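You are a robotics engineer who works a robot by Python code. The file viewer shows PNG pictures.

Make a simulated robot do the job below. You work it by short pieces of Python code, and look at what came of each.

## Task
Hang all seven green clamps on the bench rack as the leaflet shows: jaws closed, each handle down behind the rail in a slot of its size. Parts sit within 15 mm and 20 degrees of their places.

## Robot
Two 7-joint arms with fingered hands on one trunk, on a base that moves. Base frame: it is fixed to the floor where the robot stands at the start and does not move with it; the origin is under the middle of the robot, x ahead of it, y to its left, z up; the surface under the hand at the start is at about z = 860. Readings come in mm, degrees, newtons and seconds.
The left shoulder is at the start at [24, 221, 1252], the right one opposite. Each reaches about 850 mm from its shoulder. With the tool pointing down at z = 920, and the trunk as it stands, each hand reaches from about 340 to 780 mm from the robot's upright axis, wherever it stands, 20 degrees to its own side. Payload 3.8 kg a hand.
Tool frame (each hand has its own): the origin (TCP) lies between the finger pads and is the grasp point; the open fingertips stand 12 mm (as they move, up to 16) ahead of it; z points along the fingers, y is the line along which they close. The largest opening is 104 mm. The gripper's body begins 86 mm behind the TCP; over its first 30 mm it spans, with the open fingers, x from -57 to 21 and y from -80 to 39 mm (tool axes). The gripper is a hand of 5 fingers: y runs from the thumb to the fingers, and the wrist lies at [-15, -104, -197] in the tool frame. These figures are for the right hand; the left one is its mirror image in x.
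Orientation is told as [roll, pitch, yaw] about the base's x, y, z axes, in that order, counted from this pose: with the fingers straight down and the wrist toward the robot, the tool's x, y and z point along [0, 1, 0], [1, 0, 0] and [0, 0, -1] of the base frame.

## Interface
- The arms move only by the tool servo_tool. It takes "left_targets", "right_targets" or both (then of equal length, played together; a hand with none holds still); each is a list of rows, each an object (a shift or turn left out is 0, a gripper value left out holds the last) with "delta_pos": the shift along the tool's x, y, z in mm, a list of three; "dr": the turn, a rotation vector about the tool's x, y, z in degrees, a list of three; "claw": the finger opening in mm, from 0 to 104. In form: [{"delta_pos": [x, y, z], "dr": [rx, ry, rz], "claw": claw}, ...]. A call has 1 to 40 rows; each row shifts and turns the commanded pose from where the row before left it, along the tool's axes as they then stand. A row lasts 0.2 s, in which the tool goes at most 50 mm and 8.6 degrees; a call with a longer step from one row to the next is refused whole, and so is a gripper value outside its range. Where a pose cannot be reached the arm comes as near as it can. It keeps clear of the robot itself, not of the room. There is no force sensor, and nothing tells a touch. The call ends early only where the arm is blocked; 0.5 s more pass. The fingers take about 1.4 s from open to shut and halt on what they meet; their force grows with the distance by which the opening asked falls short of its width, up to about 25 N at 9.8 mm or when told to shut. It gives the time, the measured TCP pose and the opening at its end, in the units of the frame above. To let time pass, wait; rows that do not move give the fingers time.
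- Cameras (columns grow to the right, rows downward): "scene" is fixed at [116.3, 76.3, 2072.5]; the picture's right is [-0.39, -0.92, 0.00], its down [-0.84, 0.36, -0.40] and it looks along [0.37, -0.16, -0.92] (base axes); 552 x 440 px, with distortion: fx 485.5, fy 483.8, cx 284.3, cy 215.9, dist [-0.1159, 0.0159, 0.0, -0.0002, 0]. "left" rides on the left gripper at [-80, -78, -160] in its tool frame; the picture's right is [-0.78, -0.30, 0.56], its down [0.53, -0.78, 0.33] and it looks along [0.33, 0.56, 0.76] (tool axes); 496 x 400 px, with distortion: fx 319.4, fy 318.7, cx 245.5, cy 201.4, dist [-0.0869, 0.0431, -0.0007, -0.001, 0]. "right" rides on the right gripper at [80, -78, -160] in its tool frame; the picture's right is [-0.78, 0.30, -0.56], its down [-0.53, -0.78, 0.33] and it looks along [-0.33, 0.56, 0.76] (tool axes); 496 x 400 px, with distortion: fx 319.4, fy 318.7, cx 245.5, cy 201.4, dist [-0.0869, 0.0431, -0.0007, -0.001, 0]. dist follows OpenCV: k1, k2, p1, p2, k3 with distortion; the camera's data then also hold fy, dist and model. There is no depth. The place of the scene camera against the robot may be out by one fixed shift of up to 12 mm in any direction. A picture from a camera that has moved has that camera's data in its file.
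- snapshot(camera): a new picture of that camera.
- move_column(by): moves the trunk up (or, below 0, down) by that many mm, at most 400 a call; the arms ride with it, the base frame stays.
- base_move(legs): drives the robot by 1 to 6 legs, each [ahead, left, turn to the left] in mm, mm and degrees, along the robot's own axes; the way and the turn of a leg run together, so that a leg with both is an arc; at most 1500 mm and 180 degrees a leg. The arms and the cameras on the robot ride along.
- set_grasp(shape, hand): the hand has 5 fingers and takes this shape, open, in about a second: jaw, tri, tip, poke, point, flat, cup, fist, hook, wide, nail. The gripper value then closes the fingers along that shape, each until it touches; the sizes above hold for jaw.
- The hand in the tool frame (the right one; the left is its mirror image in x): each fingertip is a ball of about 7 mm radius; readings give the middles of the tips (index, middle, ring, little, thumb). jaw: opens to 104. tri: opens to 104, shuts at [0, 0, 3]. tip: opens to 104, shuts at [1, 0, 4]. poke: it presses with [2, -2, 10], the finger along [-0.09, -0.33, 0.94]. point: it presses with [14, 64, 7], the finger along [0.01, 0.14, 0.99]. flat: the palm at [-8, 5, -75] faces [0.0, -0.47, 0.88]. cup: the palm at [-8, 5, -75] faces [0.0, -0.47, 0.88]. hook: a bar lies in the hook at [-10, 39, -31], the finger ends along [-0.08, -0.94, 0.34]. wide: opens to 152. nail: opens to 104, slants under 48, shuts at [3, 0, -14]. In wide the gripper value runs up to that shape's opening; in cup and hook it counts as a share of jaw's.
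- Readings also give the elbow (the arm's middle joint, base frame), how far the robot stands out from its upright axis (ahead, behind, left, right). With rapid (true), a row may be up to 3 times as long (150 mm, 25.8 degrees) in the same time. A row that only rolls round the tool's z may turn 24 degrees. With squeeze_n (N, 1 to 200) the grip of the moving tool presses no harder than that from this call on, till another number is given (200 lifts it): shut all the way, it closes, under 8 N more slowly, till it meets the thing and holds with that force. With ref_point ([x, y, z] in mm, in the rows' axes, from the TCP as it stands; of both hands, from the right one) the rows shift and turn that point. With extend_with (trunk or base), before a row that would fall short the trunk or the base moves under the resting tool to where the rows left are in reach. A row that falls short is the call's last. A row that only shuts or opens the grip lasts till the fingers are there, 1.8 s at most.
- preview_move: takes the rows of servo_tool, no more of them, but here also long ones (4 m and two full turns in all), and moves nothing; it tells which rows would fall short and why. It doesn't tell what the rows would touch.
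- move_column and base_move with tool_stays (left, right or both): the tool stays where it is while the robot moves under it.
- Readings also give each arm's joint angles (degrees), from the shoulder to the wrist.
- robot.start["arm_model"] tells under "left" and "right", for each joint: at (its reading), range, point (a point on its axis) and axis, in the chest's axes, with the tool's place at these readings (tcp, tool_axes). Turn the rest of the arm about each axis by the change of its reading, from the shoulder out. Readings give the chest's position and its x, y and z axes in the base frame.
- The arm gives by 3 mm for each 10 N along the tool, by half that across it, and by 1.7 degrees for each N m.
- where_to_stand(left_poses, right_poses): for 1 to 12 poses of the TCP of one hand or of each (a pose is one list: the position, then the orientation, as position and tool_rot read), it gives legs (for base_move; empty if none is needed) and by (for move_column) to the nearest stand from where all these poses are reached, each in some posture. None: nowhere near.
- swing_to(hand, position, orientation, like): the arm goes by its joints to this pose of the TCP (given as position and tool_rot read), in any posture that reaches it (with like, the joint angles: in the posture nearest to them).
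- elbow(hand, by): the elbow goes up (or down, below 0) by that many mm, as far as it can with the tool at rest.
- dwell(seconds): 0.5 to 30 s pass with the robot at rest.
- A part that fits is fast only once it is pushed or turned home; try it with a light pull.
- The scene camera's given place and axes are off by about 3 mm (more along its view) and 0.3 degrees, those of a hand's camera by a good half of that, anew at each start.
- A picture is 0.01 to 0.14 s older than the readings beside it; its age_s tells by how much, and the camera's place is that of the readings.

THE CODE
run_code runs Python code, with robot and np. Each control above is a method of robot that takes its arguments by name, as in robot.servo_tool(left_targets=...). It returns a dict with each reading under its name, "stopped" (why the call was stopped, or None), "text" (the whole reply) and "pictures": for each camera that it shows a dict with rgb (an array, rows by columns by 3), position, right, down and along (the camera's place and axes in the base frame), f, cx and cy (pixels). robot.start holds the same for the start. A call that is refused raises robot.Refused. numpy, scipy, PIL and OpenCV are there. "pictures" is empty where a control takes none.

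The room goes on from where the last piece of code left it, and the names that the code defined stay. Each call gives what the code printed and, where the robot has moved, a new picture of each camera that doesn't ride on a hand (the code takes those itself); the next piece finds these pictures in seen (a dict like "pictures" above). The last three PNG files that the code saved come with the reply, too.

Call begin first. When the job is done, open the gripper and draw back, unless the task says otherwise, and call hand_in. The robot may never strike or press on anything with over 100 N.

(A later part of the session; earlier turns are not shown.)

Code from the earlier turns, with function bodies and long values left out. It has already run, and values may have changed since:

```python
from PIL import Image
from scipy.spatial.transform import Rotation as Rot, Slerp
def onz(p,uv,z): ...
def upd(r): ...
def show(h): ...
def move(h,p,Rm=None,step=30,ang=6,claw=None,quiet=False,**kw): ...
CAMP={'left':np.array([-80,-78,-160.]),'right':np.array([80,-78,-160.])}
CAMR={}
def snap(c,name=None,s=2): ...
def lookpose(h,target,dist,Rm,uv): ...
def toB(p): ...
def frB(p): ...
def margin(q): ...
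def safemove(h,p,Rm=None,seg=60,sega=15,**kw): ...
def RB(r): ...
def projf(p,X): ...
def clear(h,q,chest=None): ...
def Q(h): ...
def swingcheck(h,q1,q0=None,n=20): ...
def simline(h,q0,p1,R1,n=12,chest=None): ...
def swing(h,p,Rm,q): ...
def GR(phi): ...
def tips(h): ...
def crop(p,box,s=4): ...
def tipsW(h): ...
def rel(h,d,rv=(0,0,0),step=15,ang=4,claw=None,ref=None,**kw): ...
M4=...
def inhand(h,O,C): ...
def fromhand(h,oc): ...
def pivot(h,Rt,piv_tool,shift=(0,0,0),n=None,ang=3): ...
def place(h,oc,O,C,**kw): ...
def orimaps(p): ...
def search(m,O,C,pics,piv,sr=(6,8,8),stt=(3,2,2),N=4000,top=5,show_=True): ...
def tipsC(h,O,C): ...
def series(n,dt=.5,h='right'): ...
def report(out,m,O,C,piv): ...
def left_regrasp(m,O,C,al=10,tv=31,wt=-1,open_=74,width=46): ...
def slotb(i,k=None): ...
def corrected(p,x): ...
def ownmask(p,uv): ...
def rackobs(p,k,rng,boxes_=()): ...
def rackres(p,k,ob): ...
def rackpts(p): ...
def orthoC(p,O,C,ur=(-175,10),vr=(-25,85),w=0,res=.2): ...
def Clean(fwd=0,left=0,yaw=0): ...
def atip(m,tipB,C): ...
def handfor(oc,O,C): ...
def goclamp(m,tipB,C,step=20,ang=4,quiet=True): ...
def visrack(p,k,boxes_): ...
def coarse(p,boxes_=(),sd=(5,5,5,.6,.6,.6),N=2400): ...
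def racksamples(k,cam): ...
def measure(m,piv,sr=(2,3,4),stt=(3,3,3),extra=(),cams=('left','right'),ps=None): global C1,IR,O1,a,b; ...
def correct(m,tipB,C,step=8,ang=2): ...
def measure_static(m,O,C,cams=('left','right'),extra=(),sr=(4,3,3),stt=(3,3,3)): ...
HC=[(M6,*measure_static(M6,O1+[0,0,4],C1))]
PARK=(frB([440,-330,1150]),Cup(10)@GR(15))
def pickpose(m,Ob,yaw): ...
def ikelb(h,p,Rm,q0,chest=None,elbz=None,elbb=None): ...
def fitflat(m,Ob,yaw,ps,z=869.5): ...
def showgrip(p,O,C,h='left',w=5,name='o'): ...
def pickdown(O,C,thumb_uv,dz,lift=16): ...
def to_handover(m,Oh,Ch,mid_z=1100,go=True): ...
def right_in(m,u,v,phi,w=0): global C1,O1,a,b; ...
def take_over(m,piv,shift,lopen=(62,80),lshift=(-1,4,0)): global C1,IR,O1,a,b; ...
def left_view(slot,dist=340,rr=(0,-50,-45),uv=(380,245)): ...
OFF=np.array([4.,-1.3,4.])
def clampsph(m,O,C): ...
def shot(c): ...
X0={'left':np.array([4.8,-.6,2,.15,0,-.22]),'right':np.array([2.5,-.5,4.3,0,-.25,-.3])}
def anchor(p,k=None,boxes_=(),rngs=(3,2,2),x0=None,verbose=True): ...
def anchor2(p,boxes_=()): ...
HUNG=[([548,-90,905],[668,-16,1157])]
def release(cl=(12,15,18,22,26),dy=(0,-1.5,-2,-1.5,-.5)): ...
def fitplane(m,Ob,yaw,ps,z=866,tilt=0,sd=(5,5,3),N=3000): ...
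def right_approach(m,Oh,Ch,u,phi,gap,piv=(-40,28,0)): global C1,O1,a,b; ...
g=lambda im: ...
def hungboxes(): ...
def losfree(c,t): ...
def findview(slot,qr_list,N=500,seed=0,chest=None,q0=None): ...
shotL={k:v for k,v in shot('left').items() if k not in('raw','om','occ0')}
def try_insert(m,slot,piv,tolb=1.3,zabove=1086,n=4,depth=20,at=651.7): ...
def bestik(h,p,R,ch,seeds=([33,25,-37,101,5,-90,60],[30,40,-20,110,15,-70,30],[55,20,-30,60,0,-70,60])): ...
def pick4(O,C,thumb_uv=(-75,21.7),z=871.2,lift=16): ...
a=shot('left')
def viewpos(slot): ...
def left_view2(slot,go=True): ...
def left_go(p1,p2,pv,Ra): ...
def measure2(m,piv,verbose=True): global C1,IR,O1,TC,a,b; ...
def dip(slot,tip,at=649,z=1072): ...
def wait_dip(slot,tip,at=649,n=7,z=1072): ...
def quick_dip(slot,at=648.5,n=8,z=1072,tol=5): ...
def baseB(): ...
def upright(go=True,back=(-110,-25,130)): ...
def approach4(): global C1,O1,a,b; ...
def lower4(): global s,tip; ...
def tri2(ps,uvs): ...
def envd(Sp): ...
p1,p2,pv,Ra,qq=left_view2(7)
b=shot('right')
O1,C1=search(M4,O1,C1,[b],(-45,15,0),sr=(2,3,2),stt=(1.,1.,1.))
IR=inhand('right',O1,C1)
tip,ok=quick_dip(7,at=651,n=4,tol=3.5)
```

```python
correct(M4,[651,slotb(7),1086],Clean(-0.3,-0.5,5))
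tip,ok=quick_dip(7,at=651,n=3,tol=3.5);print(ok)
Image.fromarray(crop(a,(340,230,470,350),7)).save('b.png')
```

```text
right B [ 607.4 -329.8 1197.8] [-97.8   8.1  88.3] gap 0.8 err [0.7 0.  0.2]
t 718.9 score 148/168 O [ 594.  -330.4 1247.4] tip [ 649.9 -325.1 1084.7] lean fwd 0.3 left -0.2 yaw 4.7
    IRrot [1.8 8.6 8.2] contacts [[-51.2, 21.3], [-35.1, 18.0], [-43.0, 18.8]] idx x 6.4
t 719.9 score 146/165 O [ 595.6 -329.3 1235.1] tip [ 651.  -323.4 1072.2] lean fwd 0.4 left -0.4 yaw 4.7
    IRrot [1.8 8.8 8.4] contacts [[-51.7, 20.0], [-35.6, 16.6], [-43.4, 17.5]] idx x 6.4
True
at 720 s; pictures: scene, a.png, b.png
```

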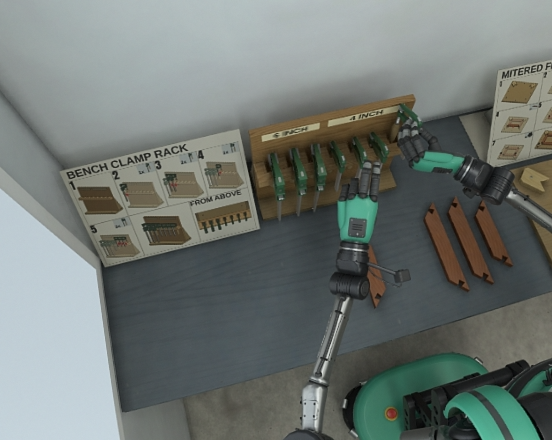

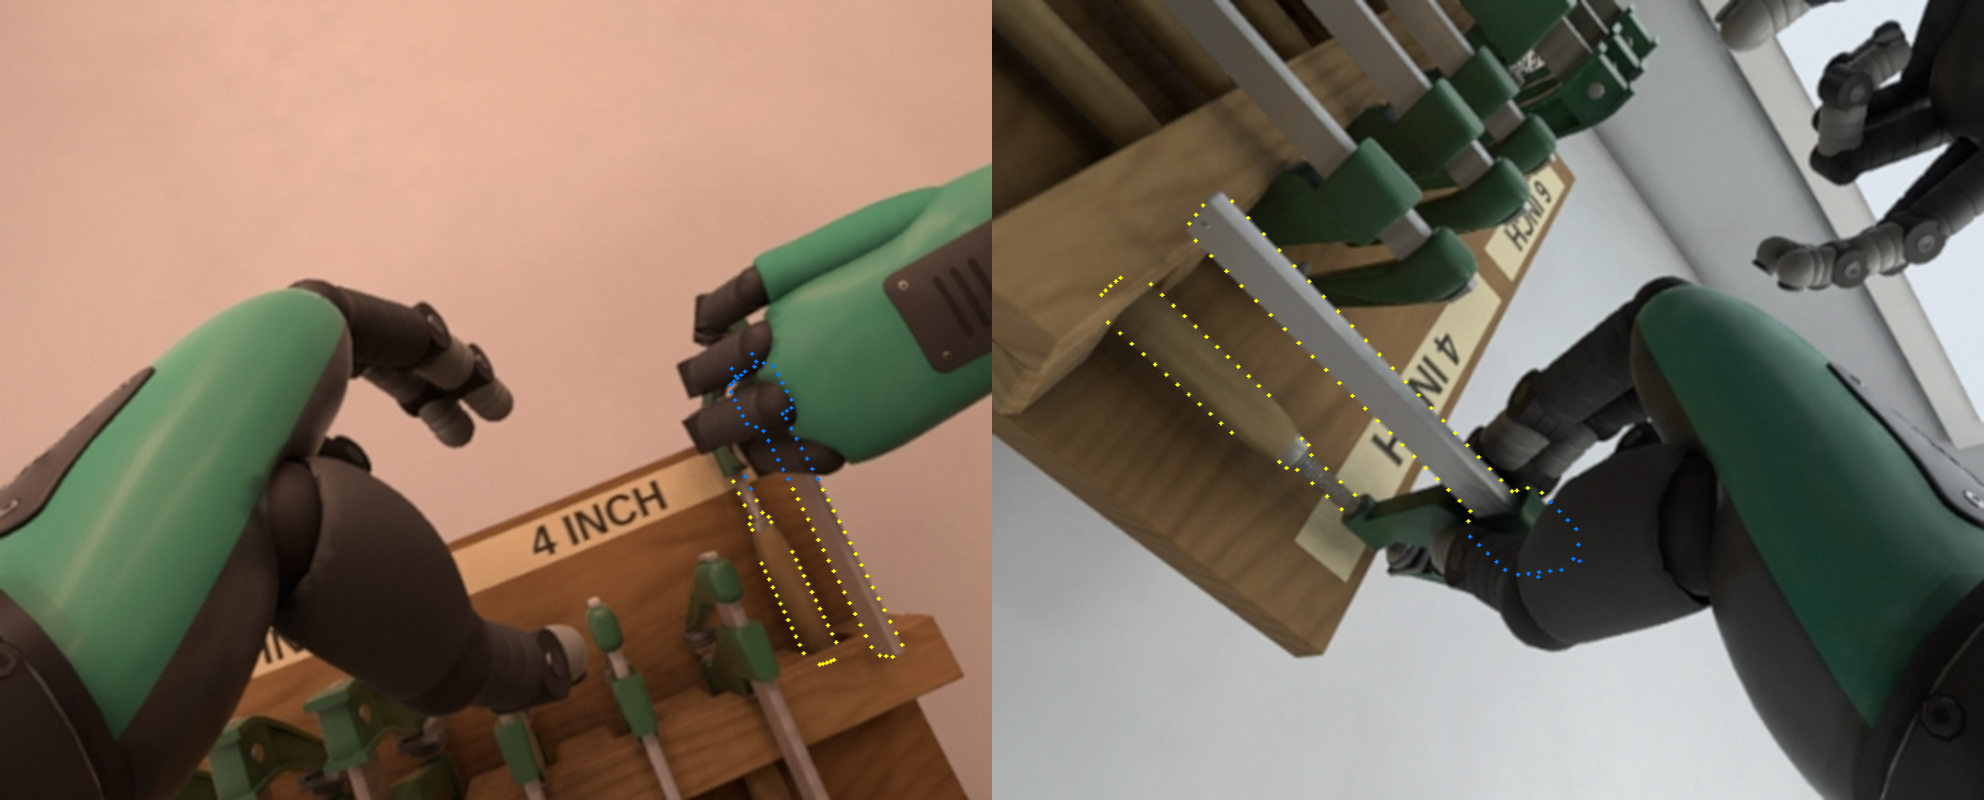

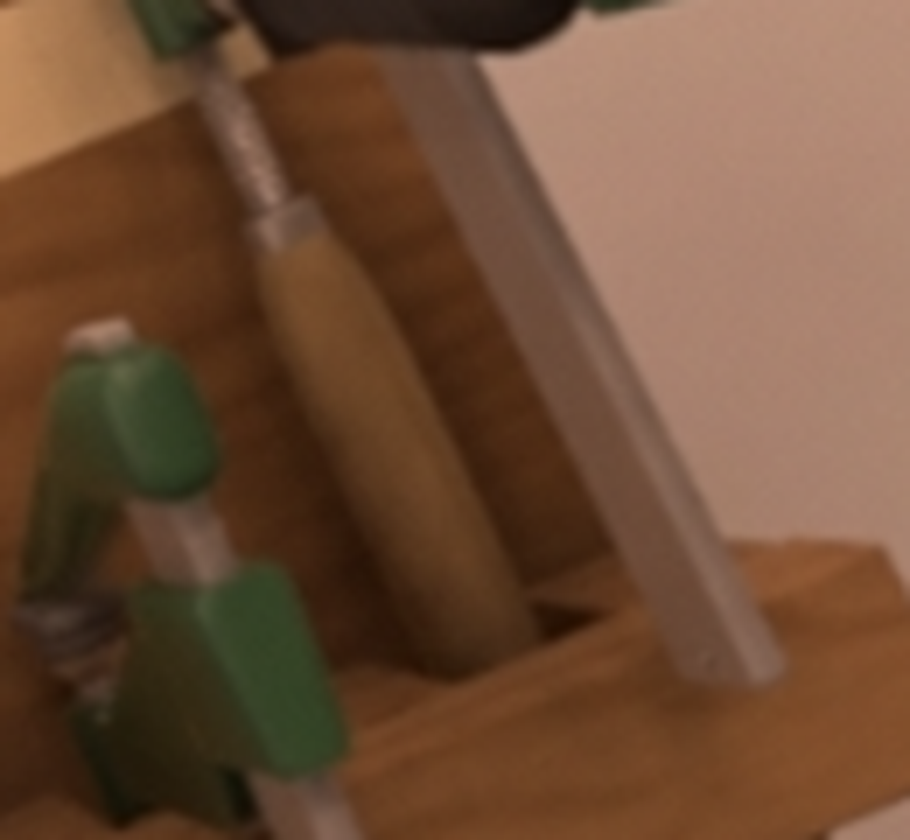

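```python
lower4()
```

```text
right B [ 607.3 -329.2 1141.4] [-97.8   8.1  88.3] gap 0.4 err [ 0.2 -1.4 -0.7]
t 721.5 score 112/160 O [ 594.7 -330.8 1192.1] tip [ 651.6 -323.1 1029.8] lean fwd -0.1 left -1.0 yaw 4.9
    IRrot [1.7 8.2 9. ] contacts [[-51.1, 21.0], [-34.1, 17.9], [-42.6, 18.5]] idx x 6.4
right B [ 608.3 -327.3 1103.5] [-97.8   8.1  88.3] gap 0.9 err [0.4 2.  0.2]
t 723.0 score 97/125 O [ 596.3 -328.9 1154.4] tip [ 651.  -322.6  991.3] lean fwd 0.7 left -0.5 yaw 4.7
    IRrot [1.8 9.  8.7] contacts [[-51.6, 20.7], [-34.6, 17.3], [-43.3, 18.1]] idx x 6.4
right B [ 607.5 -328.8 1093.2] [-97.8   8.   88.3] gap 0.0 err [-1.3 -1.5 -0.9]
t 724.3 score 93/116 O [ 595.5 -330.5 1146. ] tip [ 651.6 -323.5  983.5] lean fwd 0.1 left -0.8 yaw 4.8
    IRrot [1.8 8.5 8.7] contacts [[-53.2, 19.9], [-36.2, 16.6], [-44.8, 17.3]] idx x 6.4
at 724 s; pictures: scene, a.png, b.png
```

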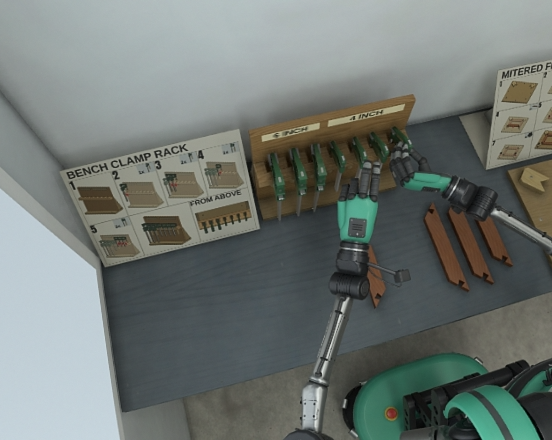

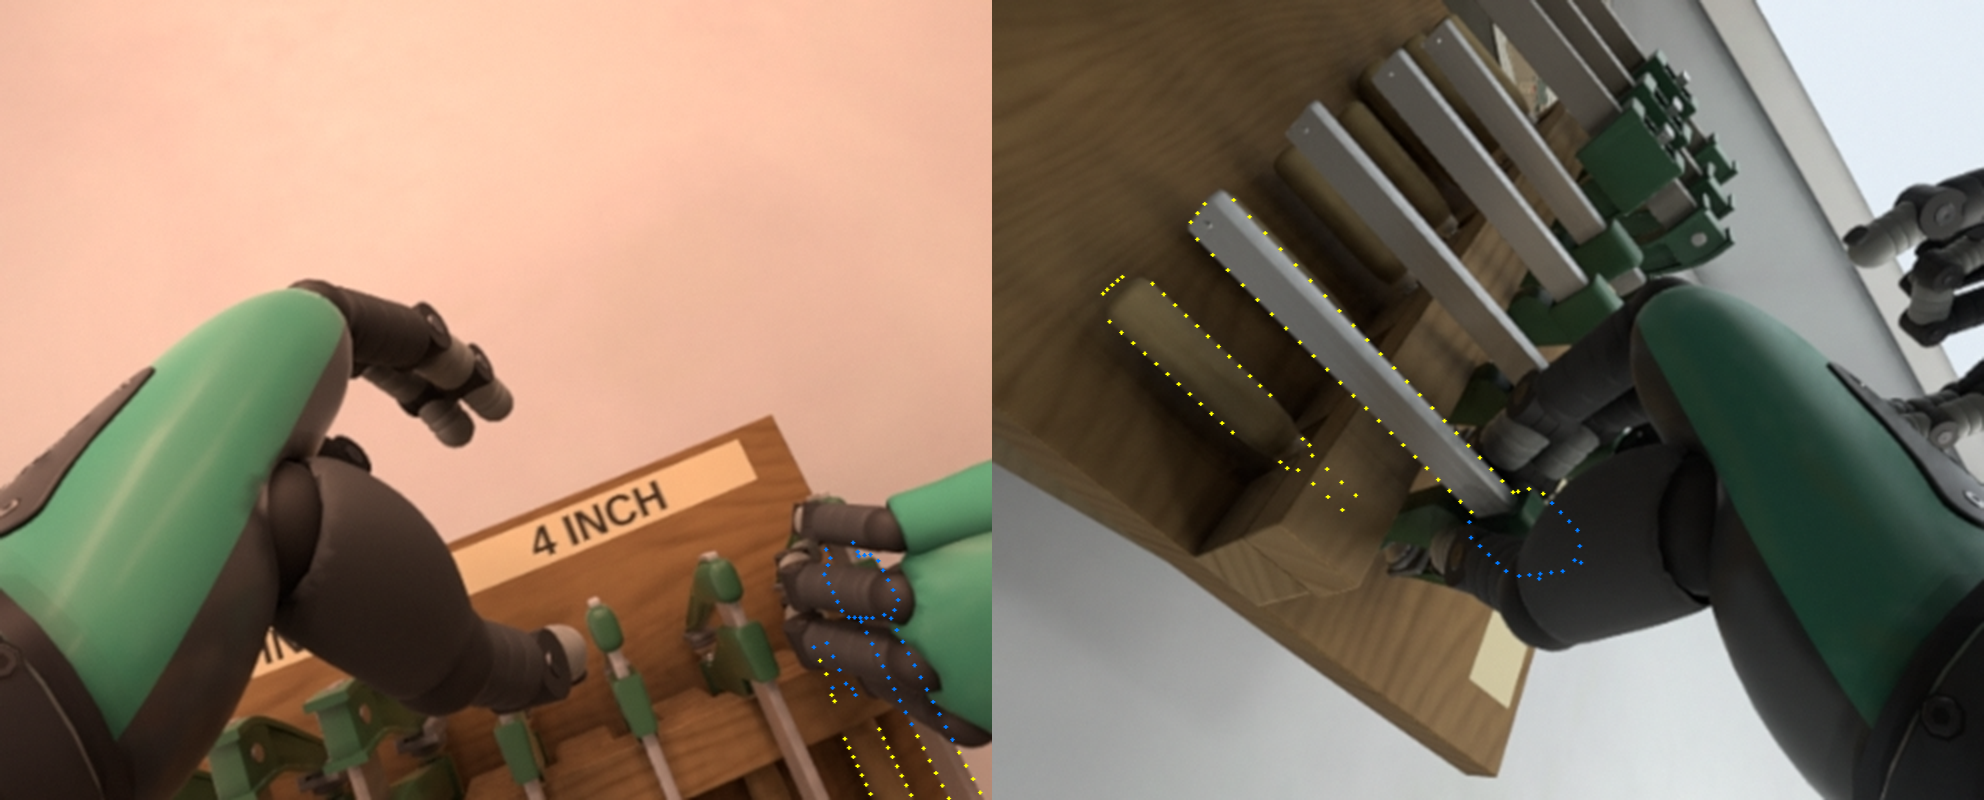

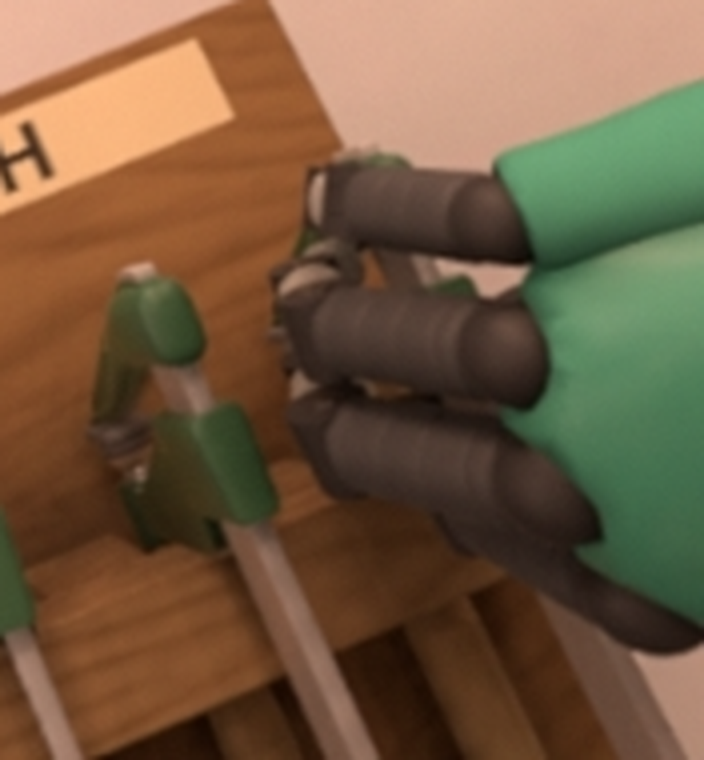

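```python
rel('right',[1,1.5,-4.5],step=2);tip,s=measure2(M4,(-45,15,0))
release(cl=(5,9,12,16,20),dy=(0,-1.,-1.2,-1.0,-.5))
rel('right',[-26,-3,0],step=6)
Os,Cs=measure_static(M4,frB([596,slotb(7)-4,1140]),Clean(0,0,4))
print(((tipsW('right')+frB([2.5,2.5,5])-Os)@Cs).round(1).tolist())
```

```text
right B [ 609.8 -327.8 1090.1] [-97.8   8.1  88.3] gap 0.0 err [ 1.3 -0.5  1.4]
t 725.5 score 89/112 O [ 595.6 -330.3 1141. ] tip [ 654.3 -321.2  979.4] lean fwd -0.7 left -1.6 yaw 4.5
    IRrot [2.3 7.6 9.5] contacts [[-52.2, 20.8], [-35.2, 17.8], [-43.6, 18.6]] idx x 6.4
right jaw 18.8 [[5.8, 16.7, 4.1], [-10.6, 16.3, 4.4], [-28.2, 18.3, 0.9], [-43.1, 19.1, -12.1], [-0.2, -17.7, 2.6]]
right B [ 583.4 -334.4 1089.2] [-97.8   8.2  88.2] gap 19.4 err [-1.3 -1.1 -0.4]
left anchor 65/66 [3.4, 2.3, 2.9, 0.1, -0.1, 0.0] right anchor 31/36 [2.1, 2.0, 5.5, 0.1, -0.5, -0.3] score 93/127 O [ 594.9 -329.9 1140.3] tip [ 654.9 -321.9  979.2] lean fwd -1.2 left -0.9 yaw 5.5
[[-53.7, -5.7, 14.0], [-37.5, -7.3, 16.1], [-20.9, -12.8, 20.6], [-7.9, -27.5, 23.3], [-42.6, -7.3, -19.1]]
at 729 s; pictures: scene, a.png
```

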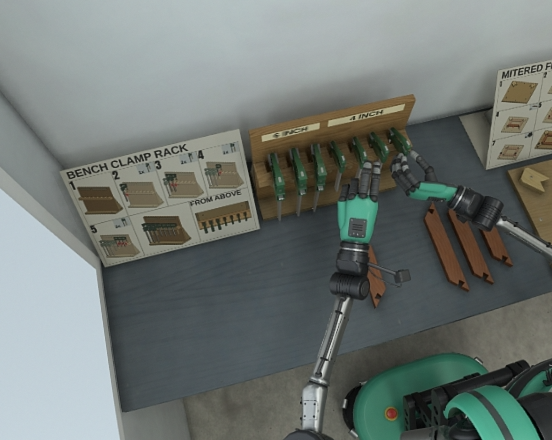

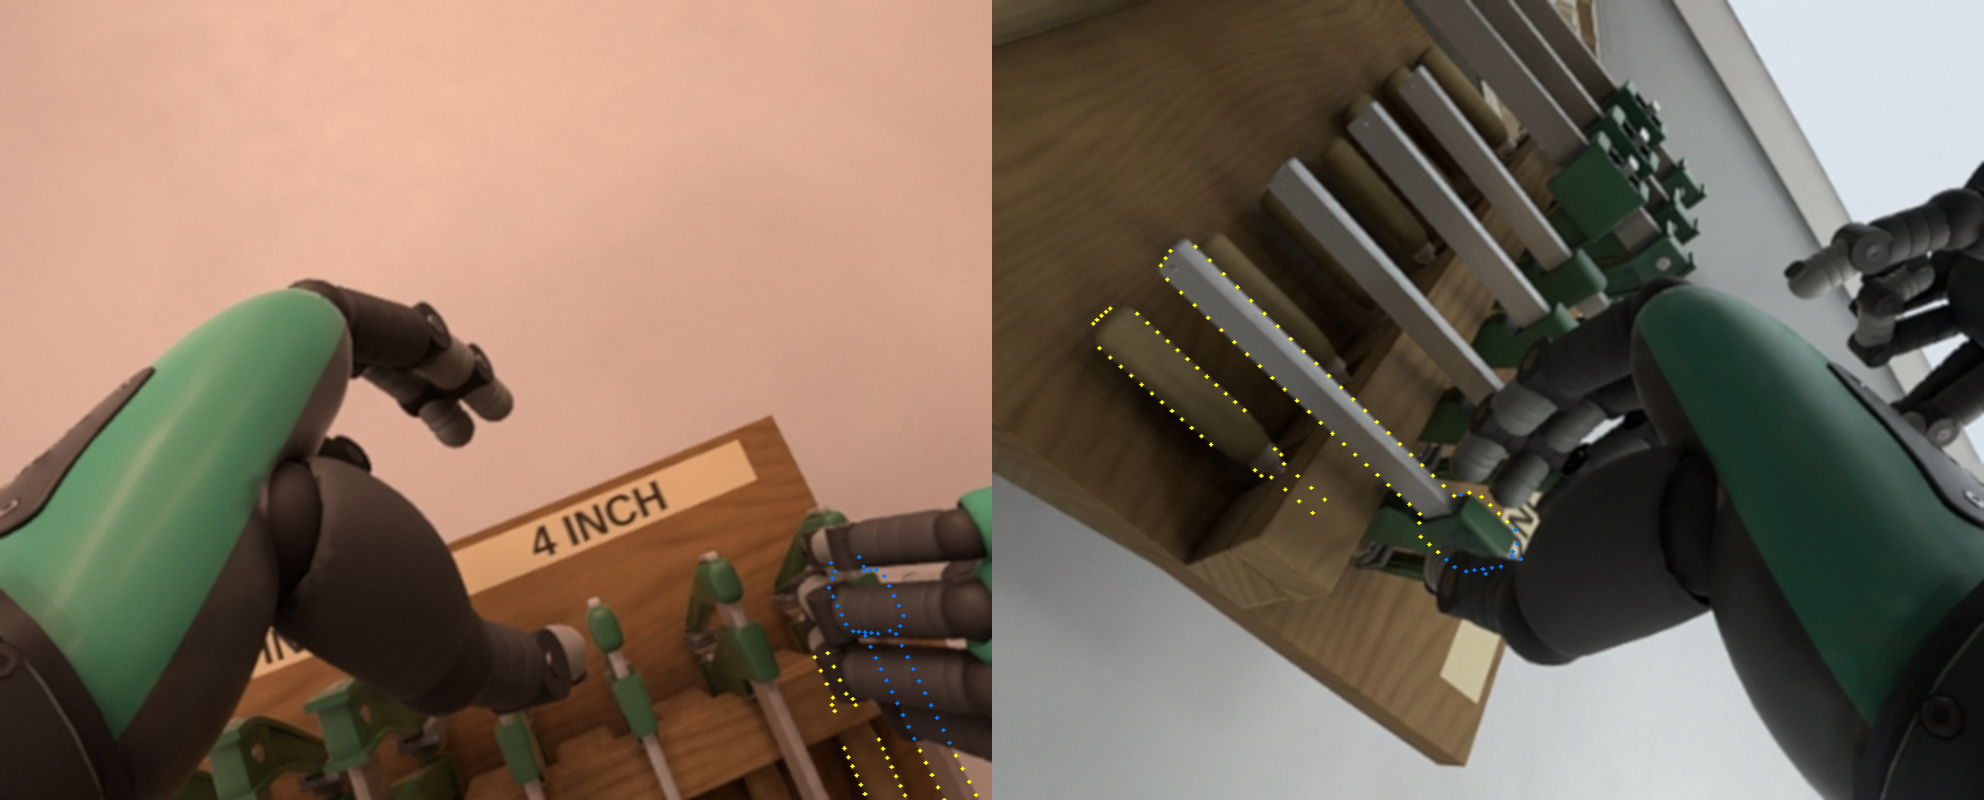

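```python
rel('right',[0,13,0],step=2);rel('right',[0,-5,0],step=2)
rel('right',[-30,-4,0],step=8);rel('right',[-60,-50,25],step=15,ang=4)
Os,Cs=measure_static(M4,frB([596,slotb(7),1140]),Clean(0,0,0));show('right')
HC.append((M4,Os,Cs));HUNG[:]=[([548,-138,905],[668,-16,1157]),([580,-333,980],[668,-168,1146])]
```

```text
right B [ 583.3 -321.4 1089.6] [-97.9   8.   88.3] gap 18.7 err [-0.1  0.   0.4]
right B [ 583.5 -325.9 1089.5] [-97.8   8.3  88.2] gap 18.7 err [ 0.2  0.5 -0.1]
right B [ 552.5 -330.8 1090.4] [-97.8   8.3  88.2] gap 18.7 err [-1.  -0.9  0.9]
right B [ 491.3 -379.8 1114.8] [-97.8   8.3  88.4] gap 18.7 err [-1.2  1.1 -0.6]
left anchor 70/70 [3.3, 2.6, 2.4, 0.1, -0.2, 0.0] right anchor 94/94 [2.5, 3.3, 4.1, 0.1, -0.5, -0.5] score 136/186 O [ 596.9 -322.6 1139.6] tip [ 654.1 -325.7  977.3] lean fwd -0.2 left 0.1 yaw -2.9
right [ 432.9 -445.2 1114.8] [-97.8   8.3  88.4] gap 18.7 q [ 26.2  24.1 -41.3 114.9  16.6 -23.5 -83.2] elb [  -1.4 -747.6 1011.1] t 734.5
at 735 s; pictures: scene, a.png
```

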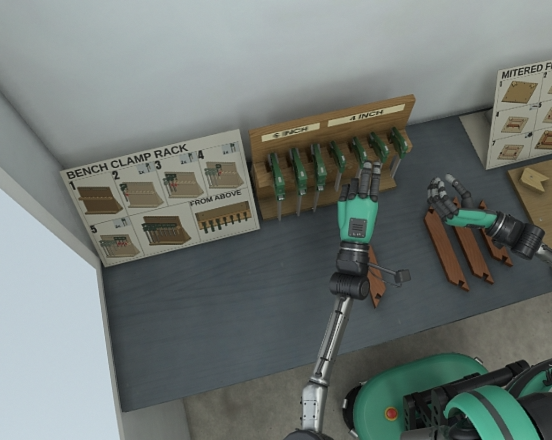

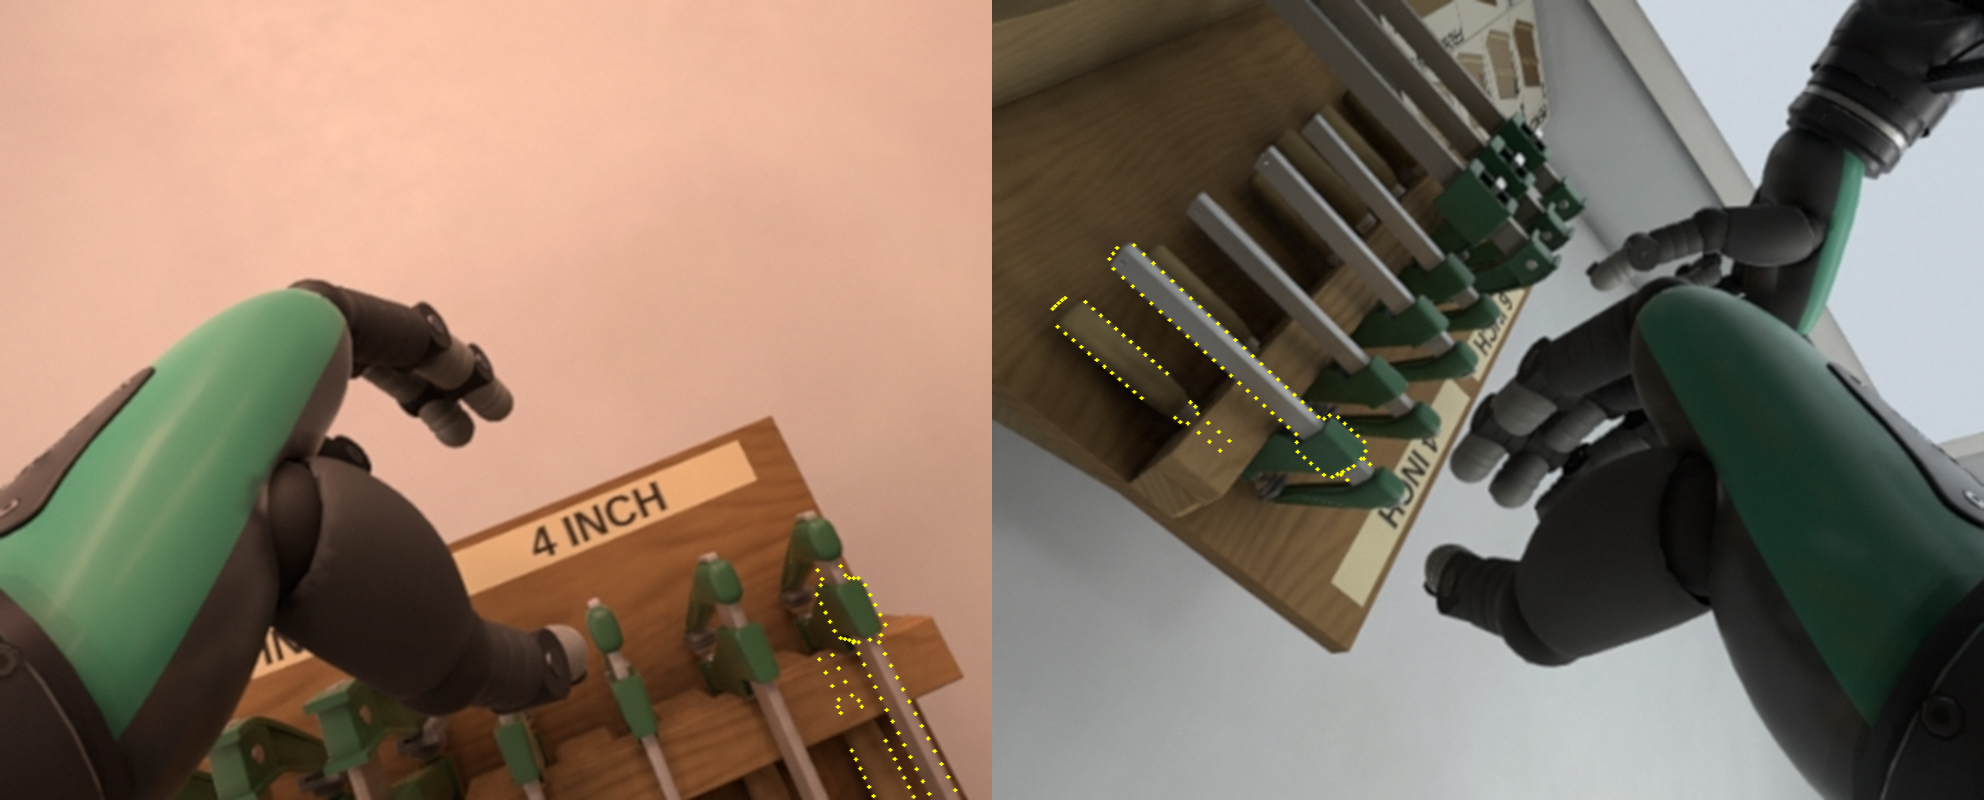

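```python
move('left',frB([470,-200,1230]),quiet=True)
best=[]
for rr in([0,-10,10],[0,-20,20],[0,-15,30],[10,-15,20],[0,-5,25],[-10,-10,30],[0,-25,35]):
    Rv=RB(rr);pv=lookpose('left',frB([625,-150,1100]),380,Rv,(385,215));cam=toB(pv+Rv@CAMP['left'])
    q,e,pts=ikelb('left',pv,Rv,[80,45,-65,100,20,-90,70],elbb=40)
    pr_=projf(dict(shotL,position=pv+Rv@CAMP['left'],right=Rv@CAMR['left'][:,0],down=Rv@CAMR['left'][:,1],along=Rv@CAMR['left'][:,2]),np.array([frB([600,slotb(i),1130]) for i in(1,3,7)]))
    print(rr,'tcp',toB(pv),'cam',cam,q.round(),round(e),round(margin(q)),clear('left',q),pr_.round().tolist())
```

```text
[0, -10, 10] tcp [ 520.3  -93.6 1279.7] cam [ 432.8 -190.5 1425.3] [ 99.  59. -64.  93.  63. -86.  39.] 0 29 (116, 'hung0') [[278.0, 262.0], [359.0, 231.0], [603.0, 137.0]]
[0, -20, 20] tcp [ 484.1 -122.8 1260.8] cam [ 392.5 -241.5 1386.3] [ 78.  58. -44. 114.  42. -97.  54.] 0 18 (107, 'hung0') [[275.0, 244.0], [352.0, 224.0], [618.0, 153.0]]
[0, -15, 30] tcp [ 494.1 -140.4 1270.9] cam [ 434.4 -267.5 1407. ] [118.  55. -90. 105.  58. -94.  73.] 0 21 (112, 'hung0') [[274.0, 230.0], [349.0, 223.0], [633.0, 198.0]]
[10, -15, 20] tcp [ 507.2 -151.3 1280.4] cam [ 439.4 -289.8 1400.7] [118.  50. -90. 100.  58. -94.  60.] 0 21 (119, 'hung0') [[281.0, 250.0], [350.0, 230.0], [616.0, 154.0]]
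[0, -5, 25] tcp [ 523.8 -115.8 1287.1] cam [ 476.2 -226.5 1441.2] [119.  51. -90.  87.  70. -90.  56.] 0 25 (121, 'hung0') [[273.0, 239.0], [354.0, 229.0], [632.0, 196.0]]
[-10, -10, 30] tcp [ 493.5 -103.3 1264.2] cam [ 428.1 -200.  1421.1] [ 83.  58. -46. 104.  51. -98.  61.] 0 17 (104, 'hung0') [[269.0, 224.0], [354.0, 221.0], [631.0, 214.0]]
[0, -25, 35] tcp [ 470.8 -167.9 1249.4] cam [ 404.4 -312.3 1363.4] [ 113.   53.  -90.  117.   46. -103.   86.] 0 12 (107, 'hung0') [[278.0, 224.0], [345.0, 218.0], [625.0, 194.0]]
at 736 s; pictures: scene
```

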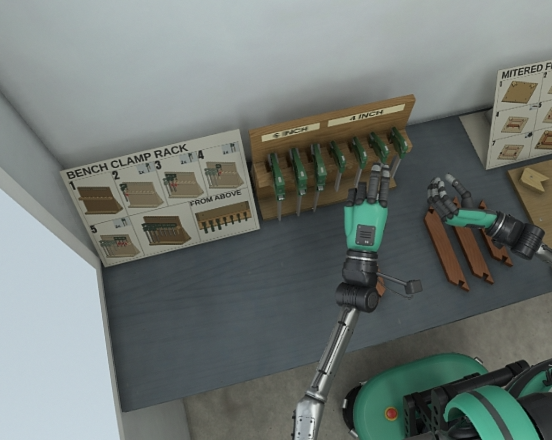

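```python
Rv=RB([-10,-10,30]);pv=lookpose('left',frB([625,-125,1100]),400,Rv,(385,205))
q,e,pts=ikelb('left',pv,Rv,[80,45,-65,100,20,-90,70],elbb=40);c_=swingcheck('left',q);print(toB(pv),q)
if c_>45:
    swing('left',pv,Rv,q);upd(robot.dwell(seconds=.5))
    top=anchor2(shot('left'))
    Image.fromarray(crop(top,(236,70,496,330),4)).save('a.png')
```

```text
{'rack': 134, 'hung0': 62, 'hung1': 83} arm-arm 85 tcp box [ 469.4 -246.7 1209. ] [ 491.7  -80.3 1275. ]
[ 473.4  -80.3 1275. ] [  73.9   56.7  -31.6  106.5   48.3 -102.9   55.3]
left [ 458.6 -145.7 1275.1] [-9.8 -9.8 22. ] gap 67.8 q [ 88.8  64.6 -51.5 106.1  57.7 -95.4  60.9] elb [ 120.2   39.1 1256.1] t 738.6
left anchor 112/116 [2.2, 2.1, 0.5, 0.1, 0.1, -0.1]
at 739 s; pictures: scene, a.png
```

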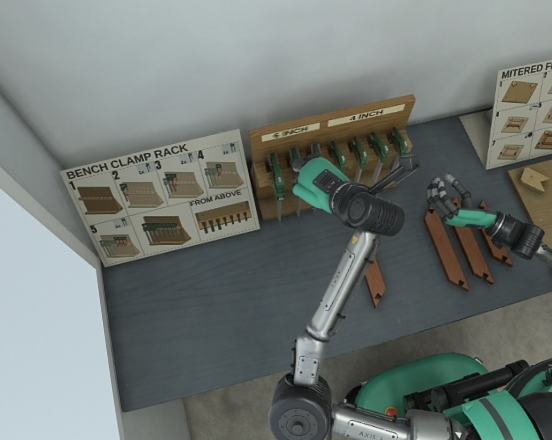

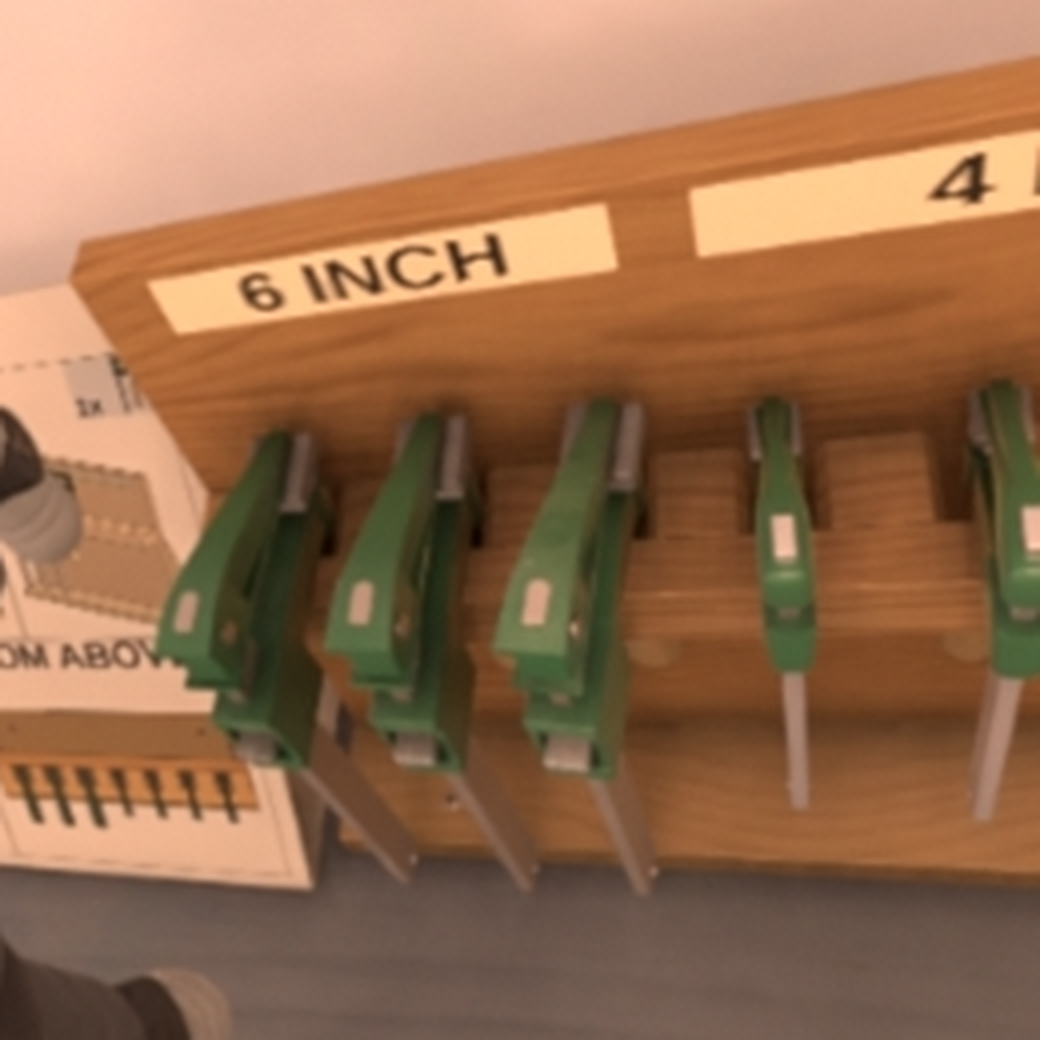

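```python
def P(x,y,z): return toB(onz(top,(236+x/4-.375,70+y/4-.375),z))
for i,(h,t,e,z1,z2,z3) in enumerate([((187,610),(277,432),(408,878),1152,1113,907),((361,603),(428,414),(526,888),1152,1113,907),((536,600),(600,400),(646,890),1152,1113,907),((783,535),(774,398),(799,806),1142,1111,985)]):
    H,T_,E_=P(*h,z1),P(*t,z2),P(*e,z3);print(i+1,'slot',slotb(i+1),'head',H,'jaw tip',T_,'bar end',E_,'yaw',round(np.degrees(np.arctan2(T_[1]-H[1],T_[0]-H[0])),1))
```

```text
1 slot -27.869148831400594 head [ 575.   -28.7 1152. ] jaw tip [ 666.   -27.7 1113. ] bar end [584.7 -27.3 907. ] yaw 0.6
2 slot -77.24609922093373 head [ 575.2  -78.  1152. ] jaw tip [ 666.8  -78.2 1113. ] bar end [583.7 -75.5 907. ] yaw -0.1
3 slot -126.62304961046686 head [ 574.3 -121.7 1152. ] jaw tip [ 665.3 -129.8 1113. ] bar end [ 586.  -120.6  907. ] yaw -5.1
4 slot -176.0 head [ 595.5 -176.  1142. ] jaw tip [ 661.2 -176.  1111. ] bar end [ 591.1 -175.3  985. ] yaw -0.0
at 739 s; pictures: none, as the robot has not moved
```

```python
qa=simline('left',Q('left'),frB([440,-90,1230]),RB([-5,-15,20]))
safemove('left',frB([440,-90,1230]),RB([-5,-15,20]))
safemove('right',frB([450,-560,1140]),PARK[1],seg=110,sega=20)
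upd(robot.servo_tool(left_targets=[{'claw':104.}],right_targets=[{'claw':104.}]))
upd(robot.base_move(legs=[[-180,0,0]]));upd(robot.dwell(seconds=3));show('left');show('right')
s1=snap('scene');s0=robot.start['pictures']['scene']
Image.fromarray(np.vstack([crop(s0,(40,50,552,330),3),crop(s1,(40,50,552,330),3)])).save('a.png')
Image.fromarray(crop(s1,(240,85,430,235),6)).save('b.png')
Image.fromarray(np.hstack([crop(shot('left'),(0,0,496,400),2),crop(shot('right'),(0,0,496,400),2)])).save('c.png')
```

```text
left line: q [ 81.5  76.4 -52.  121.2  58.3 -84.6  59.4] err 0.0 margin 20 clear (101, 'hung0') elbow [  60.9   82.2 1250.5]
left [ 419.3 -152.4 1229.4] [ -5.2 -15.4  12.3] gap 67.8 q [ 80.5  77.  -51.1 122.3  58.  -84.6  60.2] elb [  71.4   73.7 1249.3] t 740.0
   err [-3.6 -1.3 -0.6] 0.6
right [ 366.8 -618.8 1140.2] [-74.6   0.   91.5] gap 18.7 q [ 27.6  72.2 -28.8 129.5  78.1 -20.3 -83. ] elb [ -85.5 -907.3 1167. ] t 742.6
   err [ 0.2 -1.   0.2] 0.6
left [ 242.9 -131.2 1230.5] [ -5.3 -15.3  12.1] gap 98.0 q [ 80.6  76.8 -51.1 122.1  58.1 -84.7  60.2] elb [-111.2   94.1 1247. ] t 753.1
right [ 187.5 -595.  1141. ] [-74.7   0.1  91.3] gap 102.1 q [ 27.6  72.  -28.7 129.4  77.7 -20.5 -82.8] elb [-271.6 -884.6 1166.4] t 753.1
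at 755 s; pictures: scene, a.png, b.png, c.png
```

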